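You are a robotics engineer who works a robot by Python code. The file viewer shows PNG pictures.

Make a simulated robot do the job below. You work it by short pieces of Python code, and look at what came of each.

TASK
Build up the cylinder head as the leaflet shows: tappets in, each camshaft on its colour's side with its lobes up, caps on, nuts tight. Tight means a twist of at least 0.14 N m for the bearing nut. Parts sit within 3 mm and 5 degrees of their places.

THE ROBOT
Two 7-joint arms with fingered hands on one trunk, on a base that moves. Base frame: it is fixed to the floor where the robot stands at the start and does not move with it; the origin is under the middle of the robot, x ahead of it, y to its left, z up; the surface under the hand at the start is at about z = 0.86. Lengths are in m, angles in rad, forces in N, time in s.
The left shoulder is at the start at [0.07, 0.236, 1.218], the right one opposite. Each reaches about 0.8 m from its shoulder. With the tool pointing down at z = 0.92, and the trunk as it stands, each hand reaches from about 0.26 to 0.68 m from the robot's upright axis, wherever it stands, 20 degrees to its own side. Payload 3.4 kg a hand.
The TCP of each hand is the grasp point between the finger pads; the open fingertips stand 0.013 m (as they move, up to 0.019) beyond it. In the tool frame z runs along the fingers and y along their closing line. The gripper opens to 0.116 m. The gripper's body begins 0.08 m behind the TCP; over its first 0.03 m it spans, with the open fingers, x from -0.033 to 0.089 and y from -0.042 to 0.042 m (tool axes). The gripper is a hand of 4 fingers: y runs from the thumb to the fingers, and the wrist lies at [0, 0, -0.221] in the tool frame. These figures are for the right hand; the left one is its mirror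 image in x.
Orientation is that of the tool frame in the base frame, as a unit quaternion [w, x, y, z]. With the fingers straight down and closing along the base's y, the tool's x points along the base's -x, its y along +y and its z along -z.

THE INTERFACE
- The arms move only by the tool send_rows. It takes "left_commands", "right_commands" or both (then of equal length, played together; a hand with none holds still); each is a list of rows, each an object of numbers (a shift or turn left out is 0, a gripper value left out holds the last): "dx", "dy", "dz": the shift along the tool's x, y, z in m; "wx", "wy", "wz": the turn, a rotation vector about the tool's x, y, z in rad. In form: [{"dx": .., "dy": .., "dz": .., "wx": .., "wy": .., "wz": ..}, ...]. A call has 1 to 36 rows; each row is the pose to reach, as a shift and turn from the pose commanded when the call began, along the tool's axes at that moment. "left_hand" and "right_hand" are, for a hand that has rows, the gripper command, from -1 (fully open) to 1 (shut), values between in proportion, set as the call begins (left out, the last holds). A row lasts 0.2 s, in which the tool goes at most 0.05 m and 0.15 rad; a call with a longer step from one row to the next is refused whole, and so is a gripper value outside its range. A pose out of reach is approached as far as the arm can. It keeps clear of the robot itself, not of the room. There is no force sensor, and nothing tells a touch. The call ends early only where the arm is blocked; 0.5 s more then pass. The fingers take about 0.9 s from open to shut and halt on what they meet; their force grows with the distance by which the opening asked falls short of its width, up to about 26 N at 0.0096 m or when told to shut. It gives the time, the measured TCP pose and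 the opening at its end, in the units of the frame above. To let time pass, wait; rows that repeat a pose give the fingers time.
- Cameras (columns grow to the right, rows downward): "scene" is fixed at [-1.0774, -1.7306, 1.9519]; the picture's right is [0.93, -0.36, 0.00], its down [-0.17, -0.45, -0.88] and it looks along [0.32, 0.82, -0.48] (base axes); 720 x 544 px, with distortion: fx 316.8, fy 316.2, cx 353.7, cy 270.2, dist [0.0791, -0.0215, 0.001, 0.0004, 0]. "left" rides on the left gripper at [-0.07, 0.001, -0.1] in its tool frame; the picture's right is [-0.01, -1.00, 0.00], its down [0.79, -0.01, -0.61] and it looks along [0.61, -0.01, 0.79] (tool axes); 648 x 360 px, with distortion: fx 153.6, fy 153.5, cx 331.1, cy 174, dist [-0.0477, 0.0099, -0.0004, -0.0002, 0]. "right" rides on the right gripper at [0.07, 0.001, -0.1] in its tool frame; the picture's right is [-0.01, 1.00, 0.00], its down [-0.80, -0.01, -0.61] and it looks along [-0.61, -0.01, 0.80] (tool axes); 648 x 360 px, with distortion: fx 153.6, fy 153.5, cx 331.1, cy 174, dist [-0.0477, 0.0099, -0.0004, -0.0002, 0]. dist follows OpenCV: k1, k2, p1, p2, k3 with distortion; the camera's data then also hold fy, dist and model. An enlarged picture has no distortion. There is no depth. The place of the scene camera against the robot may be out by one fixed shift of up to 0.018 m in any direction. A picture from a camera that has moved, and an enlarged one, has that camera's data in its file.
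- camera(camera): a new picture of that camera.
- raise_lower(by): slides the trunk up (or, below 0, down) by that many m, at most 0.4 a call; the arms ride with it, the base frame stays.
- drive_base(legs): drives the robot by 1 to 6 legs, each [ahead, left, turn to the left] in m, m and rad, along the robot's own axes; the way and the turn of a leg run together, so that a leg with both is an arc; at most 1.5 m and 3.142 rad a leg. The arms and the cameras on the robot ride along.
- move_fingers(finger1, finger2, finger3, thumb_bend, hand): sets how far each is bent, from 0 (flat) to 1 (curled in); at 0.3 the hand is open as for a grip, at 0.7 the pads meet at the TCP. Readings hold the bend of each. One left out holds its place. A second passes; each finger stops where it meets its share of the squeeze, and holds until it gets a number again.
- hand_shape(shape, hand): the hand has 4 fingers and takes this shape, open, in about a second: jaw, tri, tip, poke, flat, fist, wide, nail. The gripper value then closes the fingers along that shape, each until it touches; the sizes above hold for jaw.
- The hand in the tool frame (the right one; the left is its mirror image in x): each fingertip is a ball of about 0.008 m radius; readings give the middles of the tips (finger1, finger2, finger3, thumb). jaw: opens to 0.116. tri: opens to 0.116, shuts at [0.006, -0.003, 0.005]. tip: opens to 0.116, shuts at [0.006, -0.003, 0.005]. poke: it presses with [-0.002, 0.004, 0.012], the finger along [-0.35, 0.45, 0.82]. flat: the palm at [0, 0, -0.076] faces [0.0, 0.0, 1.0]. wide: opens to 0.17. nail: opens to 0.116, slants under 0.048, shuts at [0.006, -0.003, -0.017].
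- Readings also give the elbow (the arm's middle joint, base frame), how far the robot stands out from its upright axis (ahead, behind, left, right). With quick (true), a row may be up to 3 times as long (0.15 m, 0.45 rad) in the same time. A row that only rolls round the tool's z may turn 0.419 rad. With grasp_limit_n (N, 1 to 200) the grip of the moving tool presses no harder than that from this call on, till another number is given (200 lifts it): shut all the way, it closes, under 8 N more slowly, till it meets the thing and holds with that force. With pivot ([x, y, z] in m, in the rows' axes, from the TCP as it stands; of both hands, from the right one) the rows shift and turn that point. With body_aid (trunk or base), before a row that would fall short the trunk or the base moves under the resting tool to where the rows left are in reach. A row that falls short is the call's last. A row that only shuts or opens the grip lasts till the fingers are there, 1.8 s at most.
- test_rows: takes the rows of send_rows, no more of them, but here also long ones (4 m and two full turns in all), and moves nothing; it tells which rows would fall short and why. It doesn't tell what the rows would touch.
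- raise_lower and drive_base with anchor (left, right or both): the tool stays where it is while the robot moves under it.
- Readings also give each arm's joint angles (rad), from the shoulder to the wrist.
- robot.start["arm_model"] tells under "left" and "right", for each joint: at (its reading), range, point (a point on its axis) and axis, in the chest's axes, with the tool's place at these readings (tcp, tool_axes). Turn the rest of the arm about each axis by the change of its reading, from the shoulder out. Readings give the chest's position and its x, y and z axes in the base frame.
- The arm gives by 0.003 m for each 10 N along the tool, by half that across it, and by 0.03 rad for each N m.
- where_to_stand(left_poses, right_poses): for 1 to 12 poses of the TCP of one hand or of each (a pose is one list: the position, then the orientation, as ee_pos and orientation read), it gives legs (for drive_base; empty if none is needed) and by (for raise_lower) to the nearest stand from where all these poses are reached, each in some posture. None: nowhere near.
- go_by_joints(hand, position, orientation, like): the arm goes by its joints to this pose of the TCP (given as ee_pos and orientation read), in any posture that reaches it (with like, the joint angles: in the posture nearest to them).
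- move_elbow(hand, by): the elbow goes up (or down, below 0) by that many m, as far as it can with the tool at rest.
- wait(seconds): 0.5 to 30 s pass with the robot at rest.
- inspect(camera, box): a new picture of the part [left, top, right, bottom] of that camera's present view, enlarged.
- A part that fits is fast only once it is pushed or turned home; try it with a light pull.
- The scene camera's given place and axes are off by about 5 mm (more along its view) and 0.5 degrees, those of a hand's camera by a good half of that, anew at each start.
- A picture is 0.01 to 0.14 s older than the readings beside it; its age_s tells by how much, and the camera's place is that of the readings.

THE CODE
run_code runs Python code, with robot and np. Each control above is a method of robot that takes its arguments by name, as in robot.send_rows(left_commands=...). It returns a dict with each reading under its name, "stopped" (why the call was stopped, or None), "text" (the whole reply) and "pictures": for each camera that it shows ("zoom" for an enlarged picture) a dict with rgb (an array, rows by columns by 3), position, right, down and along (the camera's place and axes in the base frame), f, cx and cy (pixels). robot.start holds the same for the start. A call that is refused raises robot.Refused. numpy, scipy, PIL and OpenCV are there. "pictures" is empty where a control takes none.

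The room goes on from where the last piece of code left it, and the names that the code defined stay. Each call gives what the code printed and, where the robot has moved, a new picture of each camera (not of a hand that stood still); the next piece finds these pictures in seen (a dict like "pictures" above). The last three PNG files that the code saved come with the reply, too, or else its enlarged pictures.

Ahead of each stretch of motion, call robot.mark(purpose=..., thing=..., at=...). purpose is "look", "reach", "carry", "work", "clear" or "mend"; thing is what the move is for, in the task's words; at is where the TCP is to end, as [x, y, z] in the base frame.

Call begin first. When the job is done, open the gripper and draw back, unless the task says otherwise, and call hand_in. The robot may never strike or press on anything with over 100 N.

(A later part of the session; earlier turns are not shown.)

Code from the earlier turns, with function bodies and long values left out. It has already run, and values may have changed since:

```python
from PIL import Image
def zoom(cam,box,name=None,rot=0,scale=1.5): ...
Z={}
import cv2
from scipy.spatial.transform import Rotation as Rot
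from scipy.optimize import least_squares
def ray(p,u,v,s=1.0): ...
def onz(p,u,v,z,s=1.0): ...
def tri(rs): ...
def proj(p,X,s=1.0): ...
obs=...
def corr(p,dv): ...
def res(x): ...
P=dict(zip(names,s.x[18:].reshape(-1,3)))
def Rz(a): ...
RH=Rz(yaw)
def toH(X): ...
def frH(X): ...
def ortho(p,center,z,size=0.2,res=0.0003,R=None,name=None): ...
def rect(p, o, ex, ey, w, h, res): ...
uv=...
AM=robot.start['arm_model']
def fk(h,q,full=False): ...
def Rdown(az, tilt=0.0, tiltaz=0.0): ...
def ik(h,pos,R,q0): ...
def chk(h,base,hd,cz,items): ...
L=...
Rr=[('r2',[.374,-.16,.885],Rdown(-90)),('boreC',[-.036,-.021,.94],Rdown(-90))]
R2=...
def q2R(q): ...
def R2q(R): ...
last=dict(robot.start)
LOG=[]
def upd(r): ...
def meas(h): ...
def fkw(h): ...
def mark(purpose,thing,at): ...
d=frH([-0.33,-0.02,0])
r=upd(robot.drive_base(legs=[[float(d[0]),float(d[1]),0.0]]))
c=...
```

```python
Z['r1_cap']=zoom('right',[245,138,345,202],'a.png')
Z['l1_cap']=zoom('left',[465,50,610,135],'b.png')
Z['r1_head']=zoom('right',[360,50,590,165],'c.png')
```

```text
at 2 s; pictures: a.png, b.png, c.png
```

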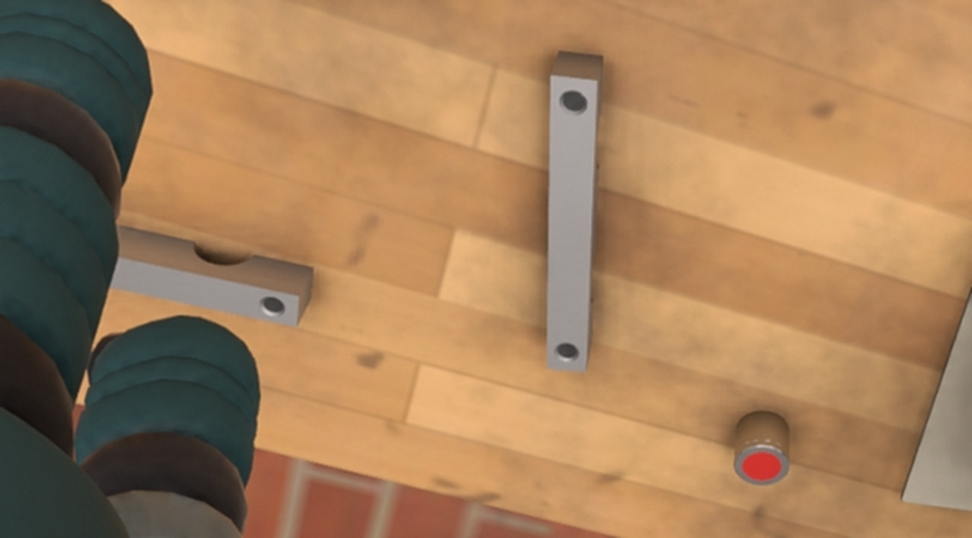

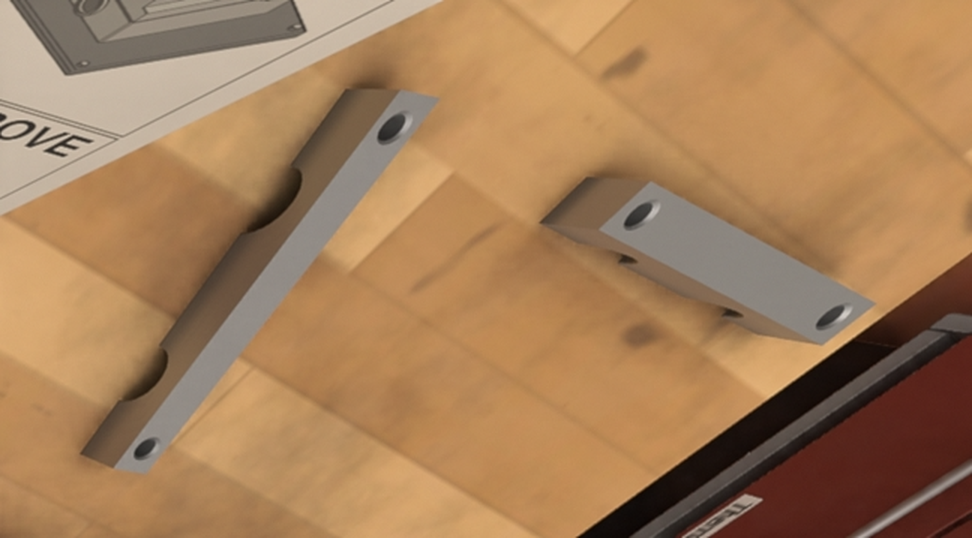

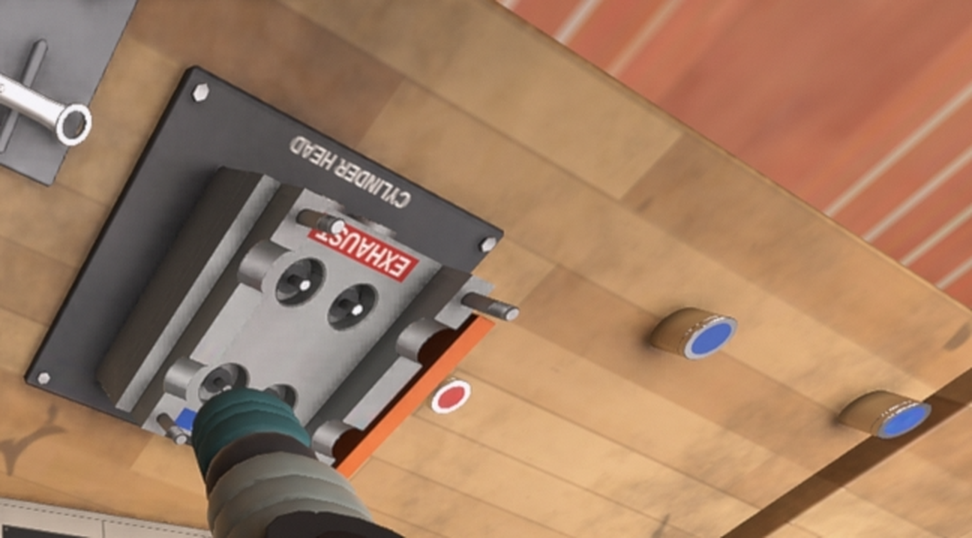

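```python
def add(view,**kw):
    for k,uv in kw.items(): obs.setdefault(k,{})[view]=uv
add('r1_nut',n1=(635,234),n2=(525,140),n3=(436,165),n4=(340,160),p1=(673,177),p2=(577,123),p3=(477,64),boltC=(784,400))
add('r1_cam',boltD=(928,462))
add('l1_head',tipA=(360,435),tipB=(472,230),tipC=(557,497),tipD=(697,320),boltA=(253,347),boltD=(735,222),r1=(201,197),stB=(501,263),stD=(568,289),stA=(440,367),stC=(502,389))
add('r1_cap',c1a=(573,101),c1b=(566,351),c2a=(272,306),r2=(761,466))
add('l1_cap',c1a=(147,448),c1b=(395,126),c2a=(642,213),c2b=(834,317))
add('r1_head',boltC=(201,92),boltA=(488,244),boltD=(43,378),tipC=(338,226),tipA=(511,314),r1=(451,397),b2=(711,338),b1=(904,417),stC=(304,285),stA=(357,309))
add('l_head',stB=(490,241),stD=(550,282),stA=(387,391),stC=(445,422),r1=(143,202))
add('r_head',stA=(560,337),stC=(482,313),stB=(488,438),stD=(415,417))
add('s_cap',c2a=(649,470),c2b=(865,649)); add('l_tap',r1=(884,266))
def camR(p): 
    M=np.stack([p['right'],p['down'],p['along']],1);U,_,Vt=np.linalg.svd(M);return U@Vt
def corrL(p,m,dv=None):
    q=dict(p);R=camR(p);pos=np.array(p['position'])+R@m[:3];R=R@Rot.from_rotvec(m[3:]).as_matrix()
    if dv is not None: pos=pos+dv[:3];R=Rot.from_rotvec(dv[3:]).as_matrix()@R
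    q['position']=pos;q['right'],q['down'],q['along']=R.T
    return q
def BA(sig=(0.0005,0.001),verbose=True):
    names=[k for k in obs if len(obs[k])>=2]
    views=sorted({c for k in names for c in obs[k]})
    st=sorted({c.split('_')[0] for c in views if c[0]!='s'})
    X0=np.array([tri([ray(Z[c],*uv,1.5) for c,uv in obs[k].items()])[0] for k in names])
    n0=18+6*len(st)
    byv={c:([i for i,k in enumerate(names) if c in obs[k]],np.array([obs[k][c] for k in names if c in obs[k]])) for c in views}
    def res(x):
        M={'s':x[0:6],'l':x[6:12],'r':x[12:18]};D=dict(zip(st,x[18:n0].reshape(-1,6)));X=x[n0:].reshape(-1,3)
        r=[]
        for c in views:
            C=corrL(Z[c],M[c[0]],D.get(c.split('_')[0]));i,uv=byv[c]
            r.append(((proj(C,X[i],1.5)-uv)/1.0).ravel())
        r+=[x[0:3]/0.015,x[3:6]/0.009,x[6:9]/0.002,x[9:12]/0.004,x[12:15]/0.002,x[15:18]/0.004]
        r.append((x[18:n0].reshape(-1,6)/np.array([sig[0]]*3+[sig[1]]*3)).ravel())
        return np.concatenate(r)
    s=least_squares(res,np.r_[np.zeros(n0),X0.ravel()],x_scale=0.001)
    x=s.x
    if verbose:
        print('cost',s.cost,'n',len(s.fun)-len(x));print(x[:18].reshape(3,6)*1000);print(st);print(x[18:n0].reshape(-1,6)*1000)
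    return {'s':x[0:6],'l':x[6:12],'r':x[12:18]},dict(zip(st,x[18:n0].reshape(-1,6))),dict(zip(names,x[n0:].reshape(-1,3)))
M,D,P1=BA((0.00002,0.00002))
M,D,P1=BA((0.001,0.002))
for k in P1: print(k,toH(P1[k]))
```

```text
cost 98.15322672468902 n 145
[[ 2.7654 10.86   -0.5719 -7.4963 -2.0308  5.4904]
 [ 0.3165  0.7936 -1.3891 -6.8972  2.6809 -5.0863]
 [ 0.4707 -1.0509  0.9074  3.2632  0.7398  4.0264]]
['l', 'l1', 'r', 'r1']
[[ 0.0039 -0.0014  0.0013 -0.0016 -0.0015  0.0013]
 [-0.0038  0.0013 -0.0012  0.0016  0.0016 -0.0012]
 [-0.0037  0.0016 -0.0025  0.0001  0.0024  0.0006]
 [ 0.0037 -0.0015  0.0023 -0.     -0.0023 -0.0007]]
cost 87.22978975347317 n 145
[[ 4.0326 14.6946  4.381  -7.1188 -0.8542  1.7958]
 [ 0.1442  1.263  -0.6684 -2.1953  4.9626 -2.6906]
 [ 0.2346 -0.1873  1.1502  1.1955 -0.7041  2.1726]]
['l', 'l1', 'r', 'r1']
[[ 0.0553  0.533   0.043  -1.1996 -0.4129  0.9255]
 [-0.2042 -0.5712  0.2812  0.6199  0.9526  0.3633]
 [ 0.2708  0.6192 -0.3261 -1.3039  0.6646 -0.2361]
 [-0.1335 -0.5612  0.0686  1.4945 -0.3676 -0.3086]]
tipA [-0.0642  0.0626  0.9876]
tipB [0.0635 0.0623 0.988 ]
tipC [-0.0639 -0.061   0.9873]
tipD [ 0.0633 -0.0615  0.9879]
baseA [-0.0643  0.061   0.9585]
baseB [0.0635 0.0627 0.9569]
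baseC [-0.0644 -0.0621  0.9575]
baseD [ 0.0638 -0.061   0.9565]
boltA [-0.1008  0.1196  0.8777]
boltC [-0.1009 -0.1177  0.8777]
boltD [ 0.0885 -0.1178  0.8773]
boreA [-0.0356  0.0218  0.9303]
boreB [0.0361 0.0224 0.9316]
boreC [-0.0358 -0.0205  0.9307]
boreD [ 0.0364 -0.0202  0.93  ]
n1 [-0.1237 -0.2014  0.8733]
n2 [-0.1314 -0.2526  0.8733]
n3 [-0.114  -0.2801  0.8733]
n4 [-0.103  -0.3135  0.8735]
p1 [-0.14   -0.1984  0.8812]
p2 [-0.1398 -0.2382  0.881 ]
p3 [-0.1399 -0.2779  0.8811]
p4 [-0.1398 -0.3179  0.8809]
b1 [-0.1222  0.5364  0.8893]
b2 [-0.1103  0.3194  0.8891]
r2 [ 0.3742 -0.1578  0.8889]
c1a [ 0.2164 -0.2928  0.8842]
c1b [ 0.3407 -0.2636  0.8846]
r1 [-0.0107  0.1807  0.8884]
stB [0.0358 0.0216 0.9374]
stD [ 0.0353 -0.0208  0.9364]
stA [-0.036   0.0216  0.9371]
stC [-0.036  -0.0206  0.9368]
c2a [ 0.3603 -0.3917  0.8845]
c2b [ 0.3695 -0.52    0.8845]
at 2 s; pictures: none, as the robot has not moved
```

```python
M,D,P1=BA((0.0002,0.0003),False);P.update(P1)
MS={'left':[],'right':[]}
def mount_add(h,p,pos,R): MS[h].append((R.T@(np.array(p['position'])-pos),R.T@camR(p)))
for h in MS:
    mount_add(h,robot.start['pictures'][h],np.array(robot.start[h+'_ee_pos']),q2R(robot.start[h+'_orientation']))
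    mount_add(h,seen[h],*meas(h))
def mount(h):
    t=np.mean([m[0] for m in MS[h]],0);n=len(MS[h])
    t0=np.array([0.07 if h=='right' else -0.07,0.001,-0.1])
    t=(t*n+t0*20)/(n+20)
    return t,Rot.from_matrix(np.array([m[1] for m in MS[h]])).mean().as_matrix()
def tcp_of(h,p):
    t,Rm=mount(h);R=camR(p)@Rm.T;return np.array(p['position'])-R@t,R
def actual(h): return tcp_of(h,robot.camera(camera=h)['pictures'][h])
cmd={}
def sync(h): cmd[h]=actual(h);return cmd[h]
def plan(p0,R0,wps,blend=0.04,acc=0.02):
    # wps: (pos,R,vmax per row[,wmax]); rounded corners, eased ends
    Ps=[np.array(p0)]+[np.array(w[0],float) for w in wps];Rs=[R0]
    for w in wps: Rs.append(Rs[-1] if w[1] is None else w[1])
    V=[w[2] if len(w)>2 else 0.045 for w in wps];W=[w[3] if len(w)>3 else 0.135 for w in wps]
    n=len(wps);L=[np.linalg.norm(Ps[i+1]-Ps[i]) for i in range(n)]
    def lin(u):
        i=min(int(u),n-1);f=u-i
        return Ps[i]+f*(Ps[i+1]-Ps[i]),Rs[i]@Rot.from_rotvec(f*Rot.from_matrix(Rs[i].T@Rs[i+1]).as_rotvec()).as_matrix()
    def at(u):
        for k in range(1,n):
            b=min(blend,0.45*L[k-1],0.45*L[k])
            if b<1e-4: continue
            a,c=k-b/L[k-1],k+b/L[k]
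            if a<u<c:
                t=0.5*(u-a)/(k-a) if u<k else 0.5+0.5*(u-k)/(c-k)
                return (1-t)**2*lin(a)[0]+2*t*(1-t)*Ps[k]+t*t*lin(c)[0],lin(u)[1]
        return lin(u)
    us=np.linspace(0,n,150*n+1);T=[at(u) for u in us]
    dp=np.array([np.linalg.norm(T[i+1][0]-T[i][0]) for i in range(len(us)-1)])
    dr=np.array([Rot.from_matrix(T[i][1].T@T[i+1][1]).magnitude() for i in range(len(us)-1)])
    seg=np.minimum(us[:-1].astype(int),n-1)
    ds=np.maximum(np.maximum(dp,dr/3),1e-7)
    vm=ds/np.maximum(np.maximum(dp/np.array(V)[seg],dr/np.array(W)[seg]),1e-9)
    v=np.r_[0,np.minimum(vm[1:],vm[:-1]),0]
    for i in range(1,len(v)): v[i]=min(v[i],np.sqrt(v[i-1]**2+2*acc*ds[i-1]))
    for i in range(len(v)-2,-1,-1): v[i]=min(v[i],np.sqrt(v[i+1]**2+2*acc*ds[i]))
    t=np.r_[0,np.cumsum(2*ds/(v[1:]+v[:-1]))];N=max(1,int(np.ceil(t[-1])))
    return [at(u) for u in np.interp(np.arange(1,N+1)/N*t[-1],t,us)]
def torows(p0,R0,poses):
    rows=[]
    for p,R in poses:
        d=R0.T@(p-p0);w=Rot.from_matrix(R0.T@R).as_rotvec()
        rows.append(dict(zip(('dx','dy','dz','wx','wy','wz'),[round(float(v),6) for v in np.r_[d,w]])))
    return rows
def gval(w): return float(np.clip(1-2*w/0.116,-1,1))
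def report(h):
    p,R=actual(h);e=Rot.from_matrix(R@cmd[h][1].T).as_rotvec()
    print(h,'t',last['time_s'],'H',toH(p),'err mm',np.round((p-cmd[h][0])@RH*1000,1),'mrad',np.round(e@RH*1000,1),'open',last[h+'_opening'],'q',last[h+'_joint angles'])
def send(h,poses,grip=None,test=False,**kw):
    rows=torows(*cmd[h],poses);a={h+'_commands':rows}
    if test:
        r=robot.test_rows(**a);print(len(rows),r['text'][:600]);return r
    if grip is not None: a[h+'_hand']=grip
    r=upd(robot.send_rows(**a,**kw));cmd[h]=poses[-1]
    pc=robot.camera(camera=h)['pictures'][h];mount_add(h,pc,*meas(h))
    extra=[l for l in r['text'].split('\n') if l.split(':')[0] not in last]
    if extra: print(extra)
    report(h);return r
def go(h,wps,grip=None,test=False,blend=0.04,**kw): return send(h,plan(*cmd[h],wps,blend),grip,test,**kw)
def tips(h): print(np.array(last[h+'_fingertips'])*1000,last[h+'_bend'],last[h+'_opening'])
sync('left');sync('right')
tgt=P['b1']+[0,0,0.06]
go('left',[(tgt+[0,0,0.08],Rdown(-90)),(tgt,None)],test=True)
mark('reach','blue tappet',tgt)
r=upd(robot.hand_shape(shape='tri',hand='left'));tips('left')
go('left',[(tgt+[0,0,0.08],Rdown(-90)),(tgt,None)],grip=gval(0.055));tips('left')
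```

```text
15 every row is in reach
left fingertips at the last pose, as now bent (base frame): [[0.526, 0.347, 0.947], [0.512, 0.311, 0.947], [0.635, 0.264, 0.947], [0.649, 0.299, 0.947]]
[[-18.4  65.9   5.1]
 [ 18.4  65.3   4.7]
 [ 18.8 -65.6   5.4]
 [-19.3 -66.    4.3]] [0.3, 0.3, 0.3, 0.3] 0.1158
left t 6.8 H [-0.1275  0.5393  0.9499] err mm [-3.9  1.8  0.9] mrad [-0.4 -2.4  0.9] open 0.0543 q [1.672, 1.588, -1.81, 1.888, -1.614, 1.44, -0.063]
[[-19.7  34.2   5.7]
 [ 19.1  35.1   5.2]
 [ 19.  -34.5   4. ]
 [-18.6 -35.8   3.9]] [0.51, 0.51, 0.51, 0.51] 0.0543
at 7 s; pictures: scene, right, left
```

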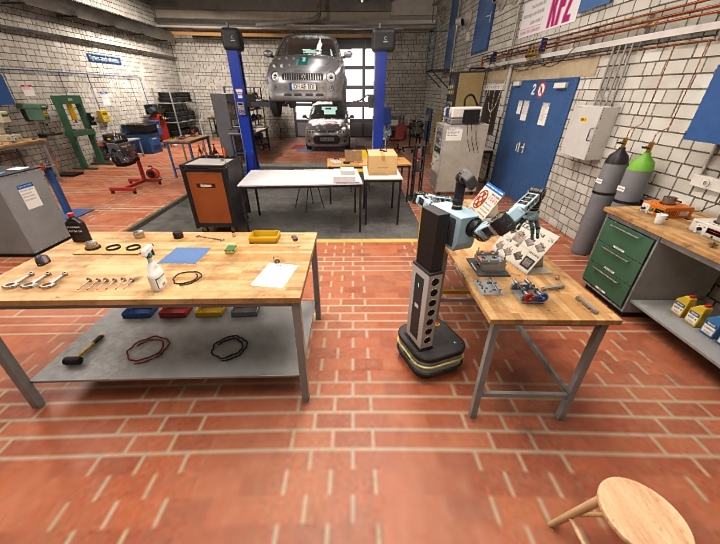

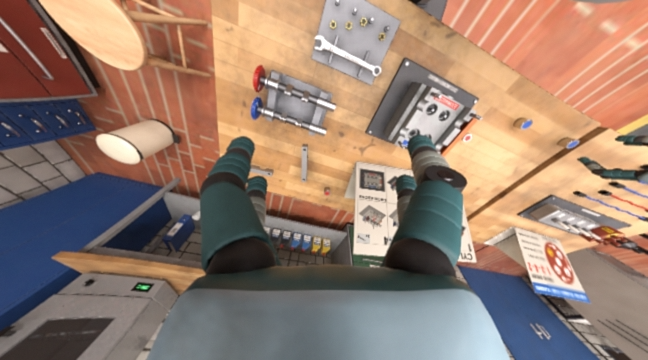

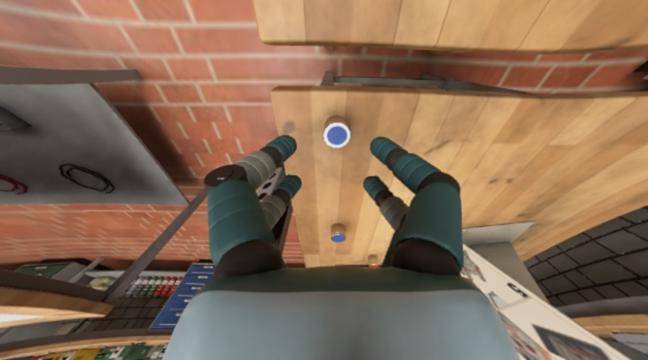

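```python
from scipy import ndimage as ndi
CAM={'left':'l','right':'r','scene':'s'}
def look(cam,X,size=108,name=None,scale=1.5):
    # enlarged picture centred on world point X; returns the raw picture
    p=robot.camera(camera=cam)['pictures'][cam];u,v=proj(corrL(p,M[CAM[cam]]),X)[0]
    Hh,Ww=p['rgb'].shape[:2];w=size;hh=size*Hh/Ww
    u=np.clip(u,w/2,Ww-w/2);v=np.clip(v,hh/2,Hh-hh/2)
    z=zoom(cam,[int(round(a)) for a in(u-w/2,v-hh/2,u+w/2,v+hh/2)],name,scale=scale);z['cam']=cam;return z
def C(z): return corrL(z,M[CAM[z['cam']]])
def rays(p,uv):
    uv=np.array(uv,float);d=np.array(p['along'])+((uv[:,0]-p['cx'])/p['f'])[:,None]*p['right']+((uv[:,1]-p['cy'])/p['f'])[:,None]*p['down']
    return d/np.linalg.norm(d,axis=1)[:,None]
def colour(rgb,col):
    a=rgb.astype(float)+5
    return (a[...,2]-a[...,0])/(a[...,2]+a[...,0]) if col=='blue' else (a[...,0]-a[...,1])/(a[...,0]+a[...,1])
import contourpy
def disc_pts(z,col,near):
    c=ndi.gaussian_filter(colour(z['rgb'],col),1.0);u,v=proj(C(z),near)[0]
    m=c>(0.15 if col=='blue' else 0.27);lab,n=ndi.label(m)
    best=min([i for i in range(1,n+1) if (lab==i).sum()>80],key=lambda i:np.hypot(*(np.array(ndi.center_of_mass(lab==i))[::-1]-[u,v])))
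    b=lab==best;a=ndi.gaussian_filter(z['rgb'].astype(float),(1,1,0))
    ci=np.median(a[ndi.binary_erosion(b,iterations=3)],0);co=np.median(a[ndi.binary_dilation(b,iterations=5)&~ndi.binary_dilation(b,iterations=3)],0)
    k=(lambda x:x[...,2]-x[...,0]) if col=='blue' else (lambda x:x[...,0]-x[...,1])
    f=np.where(ndi.binary_dilation(b,iterations=5),k(a),k(co))
    ls=contourpy.contour_generator(z=f).lines((k(ci)+k(co))/2)
    return max(ls,key=len)
def circ_on(p,uv,zz):
    d=rays(p,uv);X=p['position']+d*((zz-p['position'][2])/d[:,2])[:,None]
    s=least_squares(lambda x:np.hypot(X[:,0]-x[0],X[:,1]-x[1])-x[2],[*X[:,:2].mean(0),0.01],loss='soft_l1',f_scale=0.0002)
    return np.array([s.x[0],s.x[1],zz]),s.x[2],np.std(s.fun)
z=look('left',P['b1']);uv=disc_pts(z,'blue',P['b1']);c,rr,sd=circ_on(C(z),uv,0.889);print(toH(c),rr,sd,toH(P['b1']))
Z['l2_b1']=z;add('l2_b1',b1=tuple((proj(C(z),c,1.5)[0])))
z=look('left',P['b2']);uv=disc_pts(z,'blue',P['b2']);c,rr,sd=circ_on(C(z),uv,0.889);print(toH(c),rr,sd,toH(P['b2']))
Z['l2_b2']=z;add('l2_b2',b2=tuple((proj(C(z),c,1.5)[0])))
def draw_tips(z,h,name,s=1.5,extra=None):
    pos,R=tcp_of(h,z);im=cv2.resize(z['rgb'],None,fx=s,fy=s,interpolation=cv2.INTER_CUBIC);p=C(z)
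    for t in last[h+'_fingertips']:
        X=pos+R@np.array(t);d=X-p['position'];L=np.linalg.norm(d);d/=L;a=np.cross(d,[0.3,0.5,0.8]);a/=np.linalg.norm(a);b=np.cross(d,a)
        th=np.linspace(0,2*np.pi,40);pts=X+0.008*(np.outer(np.cos(th),a)+np.outer(np.sin(th),b))
        for u,v in proj(p,pts,s): cv2.circle(im,(int(round(u)),int(round(v))),1,(255,255,0),-1)
    if extra is not None:
        for u,v in proj(p,extra,s): cv2.circle(im,(int(round(u)),int(round(v))),1,(0,255,0),-1)
    Image.fromarray(im).save(name)
z=look('left',actual('left')[0],200);draw_tips(z,'left','a.png')
z=look('scene',actual('left')[0]+[0,0,0.05],60,'b.png')
```

```text
Traceback (most recent call last):
  File "code20", line 17, in <module>
    import contourpy
ModuleNotFoundError: No module named 'contourpy'
at 7 s; pictures: none, as the robot has not moved
```

```python
def crossings(f,t):
    g=f-t;out=[]
    i,j=np.nonzero(g[:,:-1]*g[:,1:]<0);out.append(np.stack([j+g[i,j]/(g[i,j]-g[i,j+1]),i],1))
    i,j=np.nonzero(g[:-1]*g[1:]<0);out.append(np.stack([j,i+g[i,j]/(g[i,j]-g[i+1,j])],1))
    return np.vstack(out)
def disc_pts(z,col,near):
    c=ndi.gaussian_filter(colour(z['rgb'],col),1.0);u,v=proj(C(z),near)[0]
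    m=c>(0.15 if col=='blue' else 0.27);lab,n=ndi.label(m)
    best=min([i for i in range(1,n+1) if (lab==i).sum()>80],key=lambda i:np.hypot(*(np.array(ndi.center_of_mass(lab==i))[::-1]-[u,v])))
    b=ndi.binary_fill_holes(lab==best);a=ndi.gaussian_filter(z['rgb'].astype(float),(1,1,0))
    ci=np.median(a[ndi.binary_erosion(b,iterations=3)],0);co=np.median(a[ndi.binary_dilation(b,iterations=5)&~ndi.binary_dilation(b,iterations=3)],0)
    k=(lambda x:x[...,2]-x[...,0]) if col=='blue' else (lambda x:x[...,0]-x[...,1])
    f=np.where(ndi.binary_dilation(b,iterations=5),k(a),k(co));f[ndi.binary_erosion(b,iterations=5)]=k(ci)
    return crossings(f,(k(ci)+k(co))/2)
def circ_on(p,uv,zz):
    d=rays(p,uv);X=p['position']+d*((zz-p['position'][2])/d[:,2])[:,None]
    s=least_squares(lambda x:np.hypot(X[:,0]-x[0],X[:,1]-x[1])-x[2],[*X[:,:2].mean(0),0.01],loss='soft_l1',f_scale=0.0002)
    return np.array([s.x[0],s.x[1],zz]),s.x[2],np.std(s.fun)
z=look('left',P['b1']);uv=disc_pts(z,'blue',P['b1']);c,rr,sd=circ_on(C(z),uv,0.889);print(toH(c),rr,sd,toH(P['b1']))
Z['l2_b1']=z;add('l2_b1',b1=tuple((proj(C(z),c,1.5)[0])))
z=look('left',P['b2']);uv=disc_pts(z,'blue',P['b2']);c,rr,sd=circ_on(C(z),uv,0.889);print(toH(c),rr,sd,toH(P['b2']))
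Z['l2_b2']=z;add('l2_b2',b2=tuple((proj(C(z),c,1.5)[0])))
def draw_tips(z,h,name,s=1.5,extra=None):
    pos,R=tcp_of(h,z);im=cv2.resize(z['rgb'],None,fx=s,fy=s,interpolation=cv2.INTER_CUBIC);p=C(z)
    for t in last[h+'_fingertips']:
        X=pos+R@np.array(t);d=X-p['position'];L=np.linalg.norm(d);d/=L;a=np.cross(d,[0.3,0.5,0.8]);a/=np.linalg.norm(a);b=np.cross(d,a)
        th=np.linspace(0,2*np.pi,40);pts=X+0.008*(np.outer(np.cos(th),a)+np.outer(np.sin(th),b))
        for u,v in proj(p,pts,s): cv2.circle(im,(int(round(u)),int(round(v))),1,(255,255,0),-1)
    if extra is not None:
        for u,v in proj(p,extra,s): cv2.circle(im,(int(round(u)),int(round(v))),1,(0,255,0),-1)
    Image.fromarray(im).save(name)
z=look('left',actual('left')[0],200);draw_tips(z,'left','a.png')
z=look('scene',actual('left')[0]+[0,0,0.05],60,'b.png',1)
```

```text
[-0.1208  0.538   0.889 ] 0.011294165047456532 4.252971458011031e-05 [-0.1236  0.5375  0.889 ]
[-0.1093  0.3203  0.889 ] 0.011525262939988724 5.022133120482553e-05 [-0.1117  0.32    0.8888]
at 7 s; pictures: a.png, b.png
```

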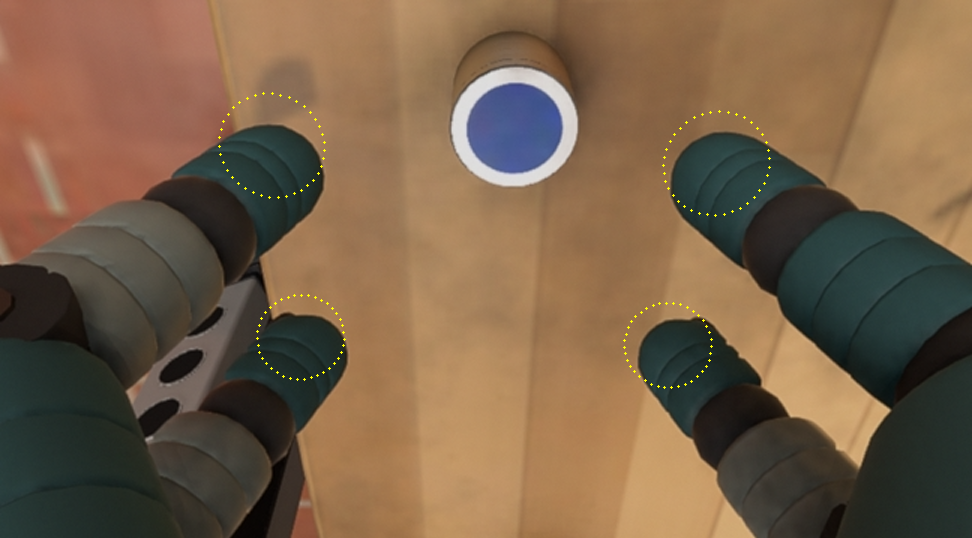

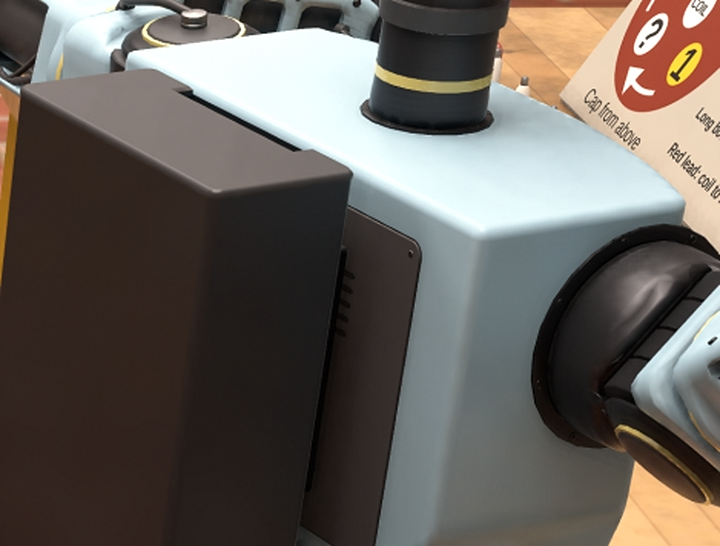

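```python
TIPOBS=[]
zf=look('left',actual('left')[0],200)
pos,R=tcp_of('left',zf)
for t,uv in zip(last['left_fingertips'],[(277,171),(306,353),(677,358),(718,178)]): TIPOBS.append((zf,pos+R@np.array(t),uv,6.0))
def BA(sig=(0.0002,0.0003),verbose=True):
    names=[k for k in obs if len(obs[k])>=2]
    views=sorted({c for k in names for c in obs[k]})
    st=sorted({c.split('_')[0] for c in views if c[0]!='s'})
    X0=np.array([tri([ray(Z[c],*uv,1.5) for c,uv in obs[k].items()])[0] for k in names])
    n0=18+6*len(st)
    byv={c:([i for i,k in enumerate(names) if c in obs[k]],np.array([obs[k][c] for k in names if c in obs[k]])) for c in views}
    def res(x):
        M={'s':x[0:6],'l':x[6:12],'r':x[12:18]};D=dict(zip(st,x[18:n0].reshape(-1,6)));X=x[n0:].reshape(-1,3)
        r=[]
        for c in views:
            Cc=corrL(Z[c],M[c[0]],D.get(c.split('_')[0]));i,uv=byv[c]
            r.append(((proj(Cc,X[i],1.5)-uv)/1.0).ravel())
        for z,Xt,uv,sg in TIPOBS: r.append((proj(corrL(z,M[CAM[z['cam']]]),Xt,1.5)[0]-uv)/sg)
        r+=[x[0:3]/0.015,x[3:6]/0.009,x[6:9]/0.002,x[9:12]/0.004,x[12:15]/0.002,x[15:18]/0.004]
        r.append((x[18:n0].reshape(-1,6)/np.array([sig[0]]*3+[sig[1]]*3)).ravel())
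        return np.concatenate(r)
    s=least_squares(res,np.r_[np.zeros(n0),X0.ravel()],x_scale=0.001)
    x=s.x
    if verbose:
        sd=np.sqrt(np.diag(np.linalg.inv(s.jac.T@s.jac)))
        print('cost',s.cost,'n',len(s.fun)-len(x));print(np.round(x[:18].reshape(3,6)*1000,2));print('sd',np.round(sd[6:18].reshape(2,6)*1000,2));print(st);print(np.round(x[18:n0].reshape(-1,6)*1000,2))
    return {'s':x[0:6],'l':x[6:12],'r':x[12:18]},dict(zip(st,x[18:n0].reshape(-1,6))),dict(zip(names,x[n0:].reshape(-1,3)))
M,D,P1=BA();P.update(P1)
for k in('b1','b2','r1','r2','tipA','tipD','stA','stD','n1'): print(k,toH(P[k]))
c,rr,sd=circ_on(C(Z['l2_b1']),disc_pts(Z['l2_b1'],'blue',P['b1']),P['b1'][2]);print(toH(c),rr)
draw_tips(zf,'left','a.png')
```

```text
cost 97.59521610091033 n 157
[[ 4.3  14.61  1.87 -7.08 -1.64  3.29]
 [-1.   -1.49 -1.   -4.58  4.23 -4.54]
 [ 0.98 -0.18  3.4   2.22  0.64  3.13]]
sd [[0.52 0.54 0.92 1.5  1.72 1.42]
 [0.8  1.15 0.94 1.55 1.6  1.42]]
['l', 'l1', 'l2', 'r', 'r1']
[[ 0.1   0.08  0.05 -0.05 -0.09  0.02]
 [-0.12 -0.07 -0.02  0.05  0.13 -0.02]
 [-0.01 -0.02 -0.    0.    0.    0.04]
 [-0.1   0.06 -0.13 -0.07  0.19  0.06]
 [ 0.12 -0.05  0.1   0.09 -0.17 -0.07]]
b1 [-0.1218  0.5398  0.8868]
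b2 [-0.1102  0.3217  0.887 ]
r1 [-0.0102  0.1829  0.8861]
r2 [ 0.3758 -0.1557  0.8855]
tipA [-0.0636  0.0646  0.9856]
tipD [ 0.0642 -0.0596  0.9855]
stA [-0.0354  0.0237  0.935 ]
stD [ 0.036  -0.0187  0.9341]
n1 [-0.1234 -0.1996  0.8709]
[-0.1218  0.5399  0.8868] 0.01133802382297918
at 7 s; pictures: a.png
```

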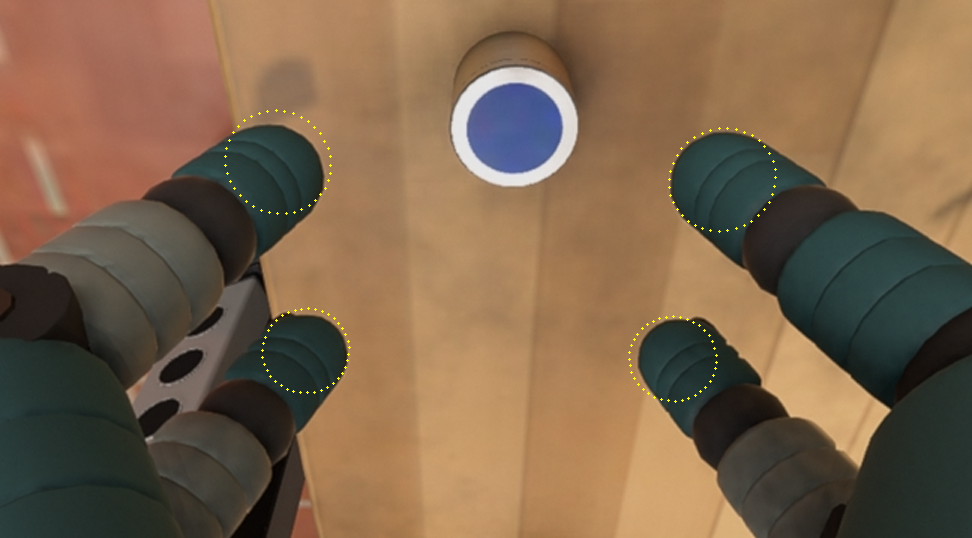

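```python
sync('left');tgt=P['b1']+[0,0,-0.001]
mark('reach','blue tappet',tgt)
go('left',[(tgt+[0,0,0.025],Rdown(-90),0.03),(tgt,None,0.015)],blend=0.015)
z=look('left',P['b1']);c,rr,sd=circ_on(C(z),disc_pts(z,'blue',P['b1']),P['b1'][2]);pos,R=tcp_of('left',z);print(toH(c),rr,'in tool',R.T@(c-pos))
Z['l3_b1']=z;add('l3_b1',b1=tuple((proj(C(z),c,1.5)[0])))
off=R.T@(c-pos)
if np.hypot(*off[:2])<0.003:
    send('left',[cmd['left']],grip=1,grasp_limit_n=12);tips('left')
    z=look('left',P['b1'],160);c,rr,sd=circ_on(C(z),disc_pts(z,'blue',P['b1']),P['b1'][2]);pos,R=tcp_of('left',z);print(toH(c),rr,'in tool',R.T@(c-pos))
    draw_tips(z,'left','a.png')
```

```text
left t 8.8 H [-0.1208  0.5398  0.8863] err mm [ 1.  -0.1  0.5] mrad [-0.2 -2.8  0.3] open 0.0543 q [1.543, 1.508, -1.88, 1.812, -1.656, 1.243, -0.051]
[-0.1215  0.5395  0.8868] 0.011561248724653113 in tool [ 0.0002  0.0007 -0.0005]
left t 11.6 H [-0.1208  0.5401  0.8861] err mm [1.  0.3 0.3] mrad [ 0.8 -2.2  1. ] open 0.0098 q [1.543, 1.51, -1.878, 1.815, -1.656, 1.244, -0.049]
[[-18.9   9.3   2.6]
 [ 18.2   4.9   2.3]
 [ 19.1  -7.8   1.6]
 [-20.1 -10.1   3.3]] [0.7, 0.72, 0.71, 0.66] 0.0098
[-0.1185  0.5403  0.8868] 0.01175621794273145 in tool [-0.0002 -0.0024 -0.0007]
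at 12 s; pictures: scene, left, a.png
```

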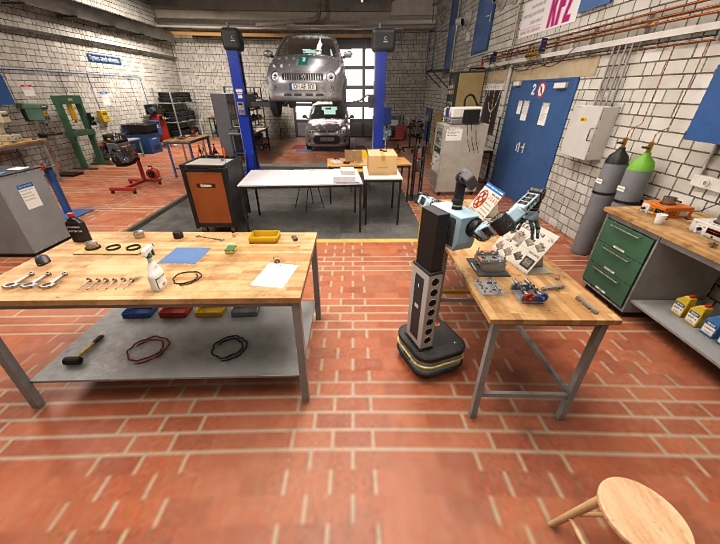

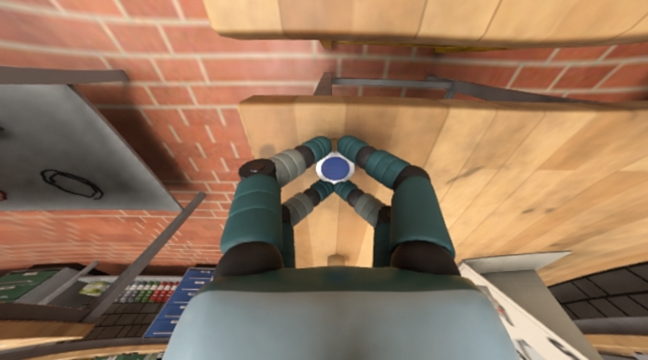

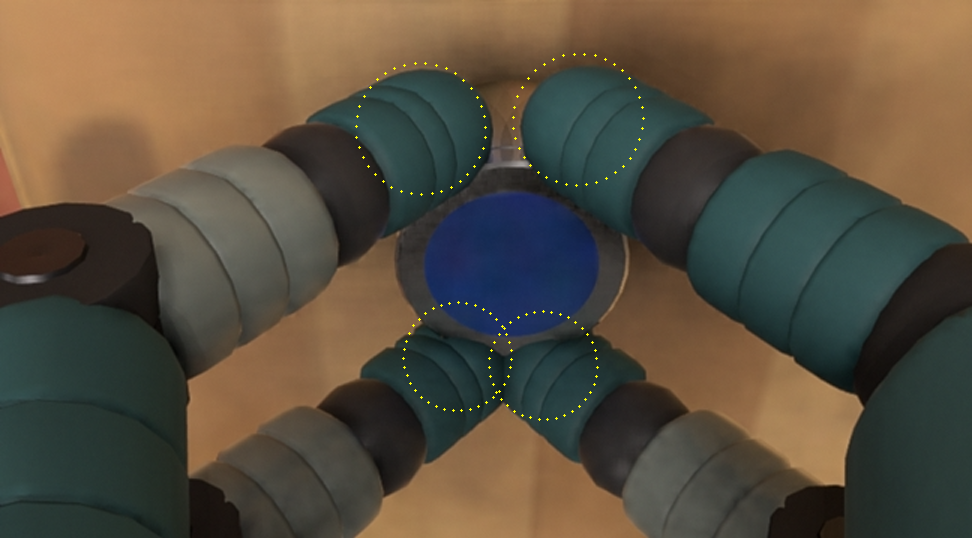

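```python
zg=look('left',P['b1'],108);Image.fromarray(zg['rgb']).resize((972,540),Image.LANCZOS).save('a.png')
z=look('right',P['b1']+[0,0,0.02],60,'b.png')
CIRC=[]  # (view, point name, radius key, contour)
for v,k in(('l2_b1','b1'),('l3_b1','b1')):
    CIRC.append((v,k,'blue',disc_pts(Z[v],'blue',P[k])))
for v,k,_,uv in CIRC:
    for zz in(0.8868,0.889,0.892): c,rr,sd=circ_on(C(Z[v]),uv,zz);print(v,zz,toH(c),rr,sd, 'camz',C(Z[v])['position'][2],Z[v]['f'])
uv=disc_pts(zg,'blue',P['b1'])
for zz in(0.8868,0.889,0.892): c,rr,sd=circ_on(C(zg),uv,zz);print('held',zz,toH(c),rr,sd)
print(mount('left'),len(MS['left']))
```

```text
l2_b1 0.8868 [-0.1218  0.5398  0.8868] 0.011340749155253618 4.261645016614883e-05 camz 1.0495860480798185 903.0
l2_b1 0.889 [-0.1219  0.5408  0.889 ] 0.011187477525323761 4.204023596855594e-05 camz 1.0495860480798185 903.0
l2_b1 0.892 [-0.122   0.5421  0.892 ] 0.010978471038522354 4.125451487659203e-05 camz 1.0495860480798185 903.0
l3_b1 0.8868 [-0.1215  0.5395  0.8868] 0.011565810259796649 2.6379089956372662e-05 camz 0.9859844101397314 910.6
l3_b1 0.889 [-0.1215  0.5411  0.889 ] 0.011309271114430107 2.5793967254439655e-05 camz 0.9859844101397314 910.6
l3_b1 0.892 [-0.1216  0.5433  0.892 ] 0.01095944490717913 2.4996074458470445e-05 camz 0.9859844101397314 910.6
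held 0.8868 [-0.1184  0.5402  0.8868] 0.011770625796201363 9.034360953563414e-05
held 0.889 [-0.1185  0.5418  0.889 ] 0.011509031510904953 8.83354201446579e-05
held 0.892 [-0.1186  0.544   0.892 ] 0.011152311004275706 8.559702034776182e-05
(array([-0.07  ,  0.0009, -0.0997]), array([[-0.0089,  0.7939,  0.608 ],
       [-1.    , -0.0075, -0.0049],
       [ 0.0006, -0.608 ,  0.7939]])) 5
at 12 s; pictures: a.png, b.png
```

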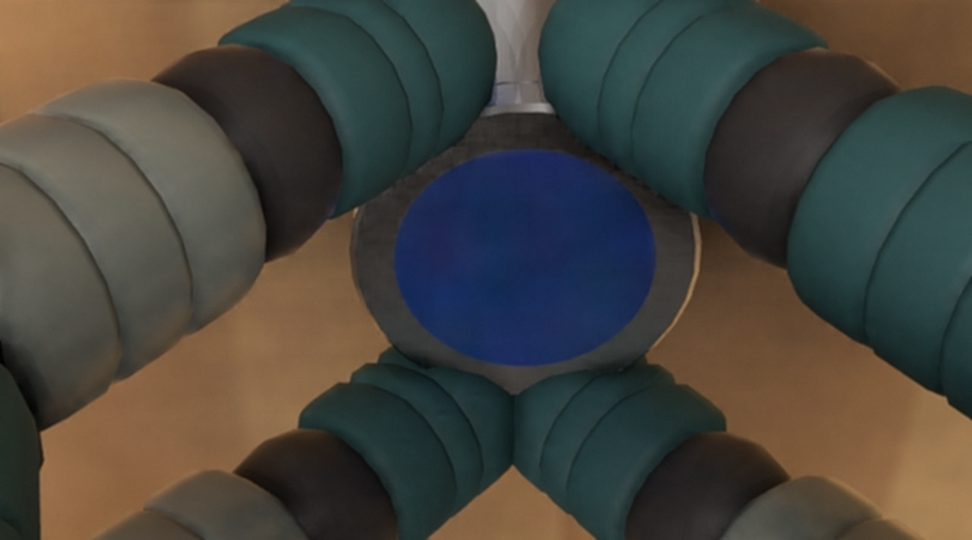

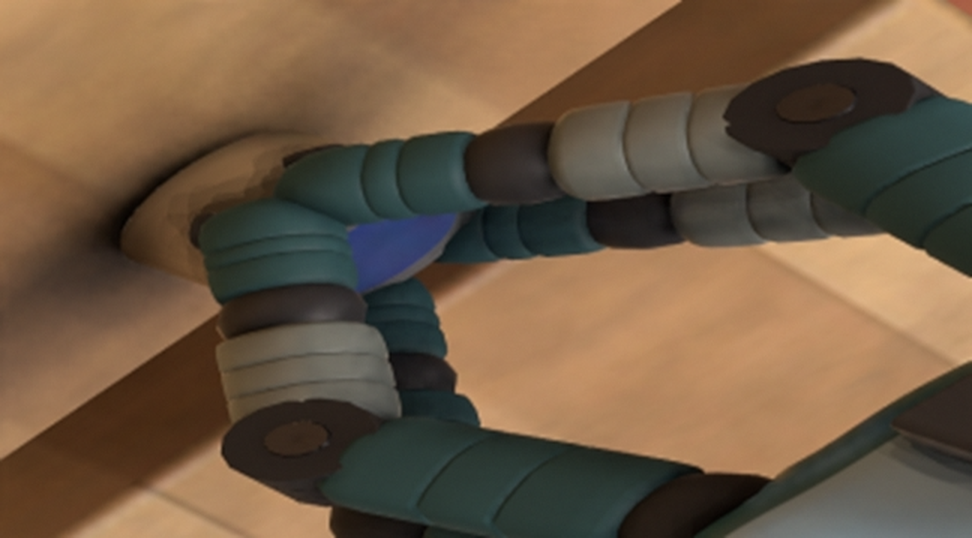

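```python
a=Z['r1_cam'];b=zoom('right',[240,55,350,145])
print(a['position'],b['position'],Rot.from_matrix(camR(b)@camR(a).T).as_rotvec()*1000)
ia=ortho(a,frH([0.09,-0.35,0]),0.90,0.16,0.0003);ib=ortho(b,frH([0.09,-0.35,0]),0.90,0.16,0.0003)
g=lambda i:cv2.cvtColor(i,cv2.COLOR_RGB2GRAY).astype(np.float32)
print(np.array(cv2.phaseCorrelate(g(ia),g(ib),cv2.createHanningWindow(ia.shape[:2],cv2.CV_32F))[0])*0.3,'mm')
for L in LOG: print(L['time_s'],L['chest position'],L['chest axes'][2],L['right_ee_pos'],L['robot x, y, heading'])
Image.fromarray(np.hstack([Z['l2_b1']['rgb'][60:300,200:450],Z['l3_b1']['rgb'][60:300,200:450]])).resize((1000,480),Image.LANCZOS).save('a.png')
```

```text
[ 0.3639 -0.5078  1.3333] [ 0.3636 -0.5045  1.3341] [-1.9046 -0.2435  1.1947]
[-1.0845 -0.462 ] mm
2.2 [0.1941, -0.1435, 1.2185] [0.0032, -0.0025, 1.0] [0.4363, -0.5089, 1.233] [0.1892, -0.1415, 0.006]
3.1 [0.1913, -0.1424, 1.2195] [0.0016, -0.0012, 1.0] [0.4335, -0.5065, 1.234] [0.1892, -0.1415, 0.006]
6.8 [0.1907, -0.1412, 1.2196] [0.001, 0.0003, 1.0] [0.4344, -0.5049, 1.2332] [0.1892, -0.1415, 0.006]
8.8 [0.1909, -0.1412, 1.2196] [0.0011, 0.0003, 1.0] [0.4345, -0.5049, 1.2332] [0.1892, -0.1415, 0.006]
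11.6 [0.1909, -0.1412, 1.2196] [0.0011, 0.0004, 1.0] [0.4345, -0.5049, 1.2332] [0.1892, -0.1415, 0.006]
at 12 s; pictures: a.png
```

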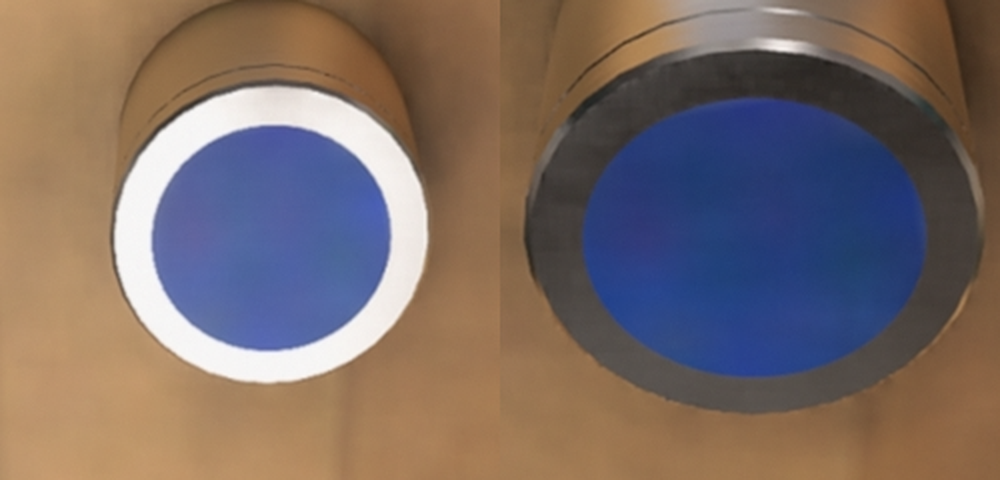

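```python
RD={'blue':0.01125,'red':0.00975}
def disc3d(z,col,near,n0=(0,0,1),free=False):
    uv=disc_pts(z,col,near);p=C(z);d=rays(p,uv);o=p['position']
    def f(x):
        n=np.array([x[3],x[4],1.]) if free else np.array(n0,float);n/=np.linalg.norm(n)
        X=o+d*(((x[:3]-o)@n)/(d@n))[:,None]
        return np.r_[np.linalg.norm(X-x[:3],axis=1)-RD[col],1e-6*x[3:]]
    s=least_squares(f,np.r_[near,0,0],loss='cauchy',f_scale=0.00004,x_scale=[1e-3]*3+[0.02]*2)
    return s.x[:3],s.x[3:],np.median(np.abs(s.fun))
def held(h,col,name=None,near=(0,0,-0.002)):
    pos,R=actual(h);z=look(h,pos+R@np.array(near),108,name);pos,R=tcp_of(h,z)
    c,_,sd=disc3d(z,col,pos+R@np.array(near));c2,t,sd2=disc3d(z,col,c,free=True)
    print('held in tool',np.round(R.T@(c-pos)*1000,2),round(sd*1000,3),'| free',np.round(R.T@(c2-pos)*1000,2),'tilt H deg',np.round(np.degrees(np.r_[t,0]@RH)[:2],1),round(sd2*1000,3))
    return R.T@(c2-pos),np.r_[t,1]/np.linalg.norm(np.r_[t,1]),z
for v in('l2_b1','l3_b1'): c,t,sd=disc3d(Z[v],'blue',P['b1'],free=True);print(v,toH(c),np.degrees(np.r_[t,0]@RH),sd)
held('left','blue')
mark('carry','blue tappet',frH([0.036,-0.019,0.94]))
p,R=cmd['left'];go('left',[(p+[0,0,0.03],None,0.02)]);tips('left')
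o,n,z=held('left','blue','a.png')
```

```text
l2_b1 [-0.1218  0.5403  0.8879] [0.6105 0.4838 0.    ] 2.26125270616339e-05
l3_b1 [-0.1215  0.5413  0.8893] [0.1519 0.3192 0.    ] 1.5296524924404004e-05
held in tool [-3.08 -2.3  -4.81] 0.063 | free [-2.59 -2.29 -4.01] tilt H deg [-0.4  1.7] 0.016
left t 12.7 H [-0.1224  0.5393  0.9177] err mm [-0.6 -0.5  1.9] mrad [ 1.3 -1.4  0.9] open 0.0097 q [1.581, 1.546, -1.82, 1.85, -1.639, 1.337, -0.056]
[[-18.9   9.3   2.6]
 [ 18.2   4.9   2.3]
 [ 19.1  -7.8   1.6]
 [-20.1 -10.1   3.3]] [0.7, 0.72, 0.71, 0.66] 0.0097
held in tool [-3.6  -2.47 -5.28] 0.06 | free [-2.58 -2.41 -3.89] tilt H deg [-0.8  1.7] 0.013
at 13 s; pictures: scene, left, a.png
```

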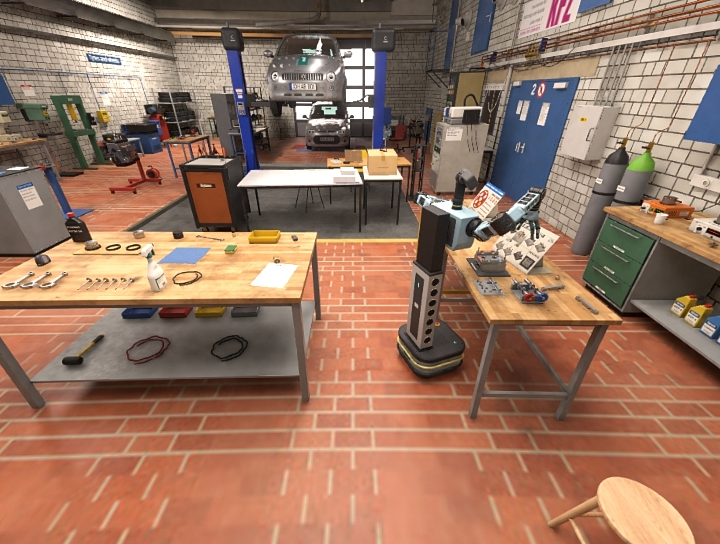

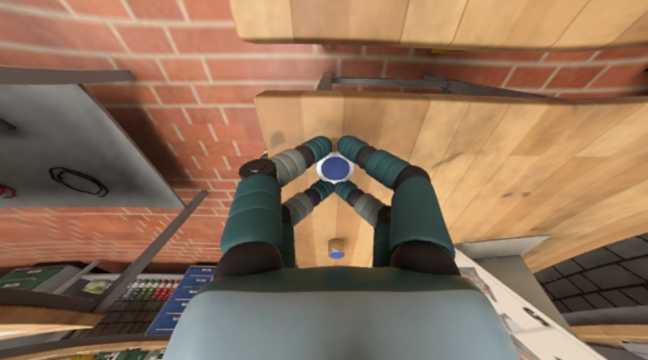

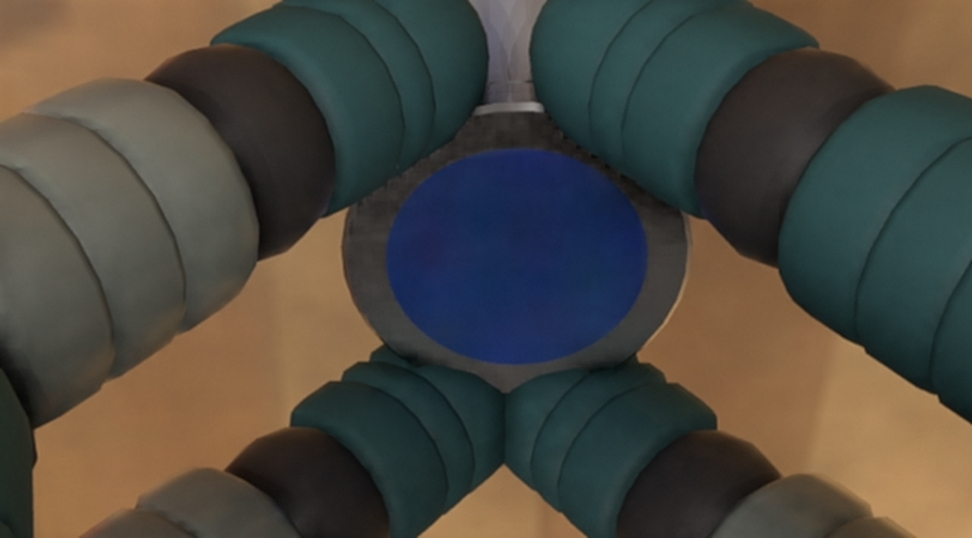

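```python
sync('left');oT=o.copy()
def Rfix(R,n):
    # turn R so that the held axis n (world) becomes vertical
    v=np.cross(n,[0,0,1]);return Rot.from_rotvec(v).as_matrix()@R
Rg=Rfix(cmd['left'][1],n-RH@np.radians([0.2,0.3,0]))
tgt=np.array([*P['stD'][:2],0.995])-Rg@oT
p=cmd['left'][0]
go('left',[(p+[0,0,0.06],None),(tgt+RH@[-0.02,0.16,0.05],Rg),(tgt+[0,0,0.045],None),(tgt,None,0.025)],blend=0.05)
o,n,z=held('left','blue')
zh=look('left',frH([0.0,0.0,0.93]),330,'a.png');Z['l4_head']=zh
```

```text
left t 17.5 H [ 0.0335 -0.022   0.9911] err mm [-0.  -0.8  0. ] mrad [ 2.7  2.6 -0.2] open 0.0097 q [1.677, -0.161, -1.672, 1.501, -1.449, 1.491, 1.283]
held in tool [-2.81 -3.18 -3.99] 0.05 | free [-2.69 -3.25 -3.85] tilt H deg [ 1.4 -0.1] 0.018
at 18 s; pictures: scene, left, a.png
```

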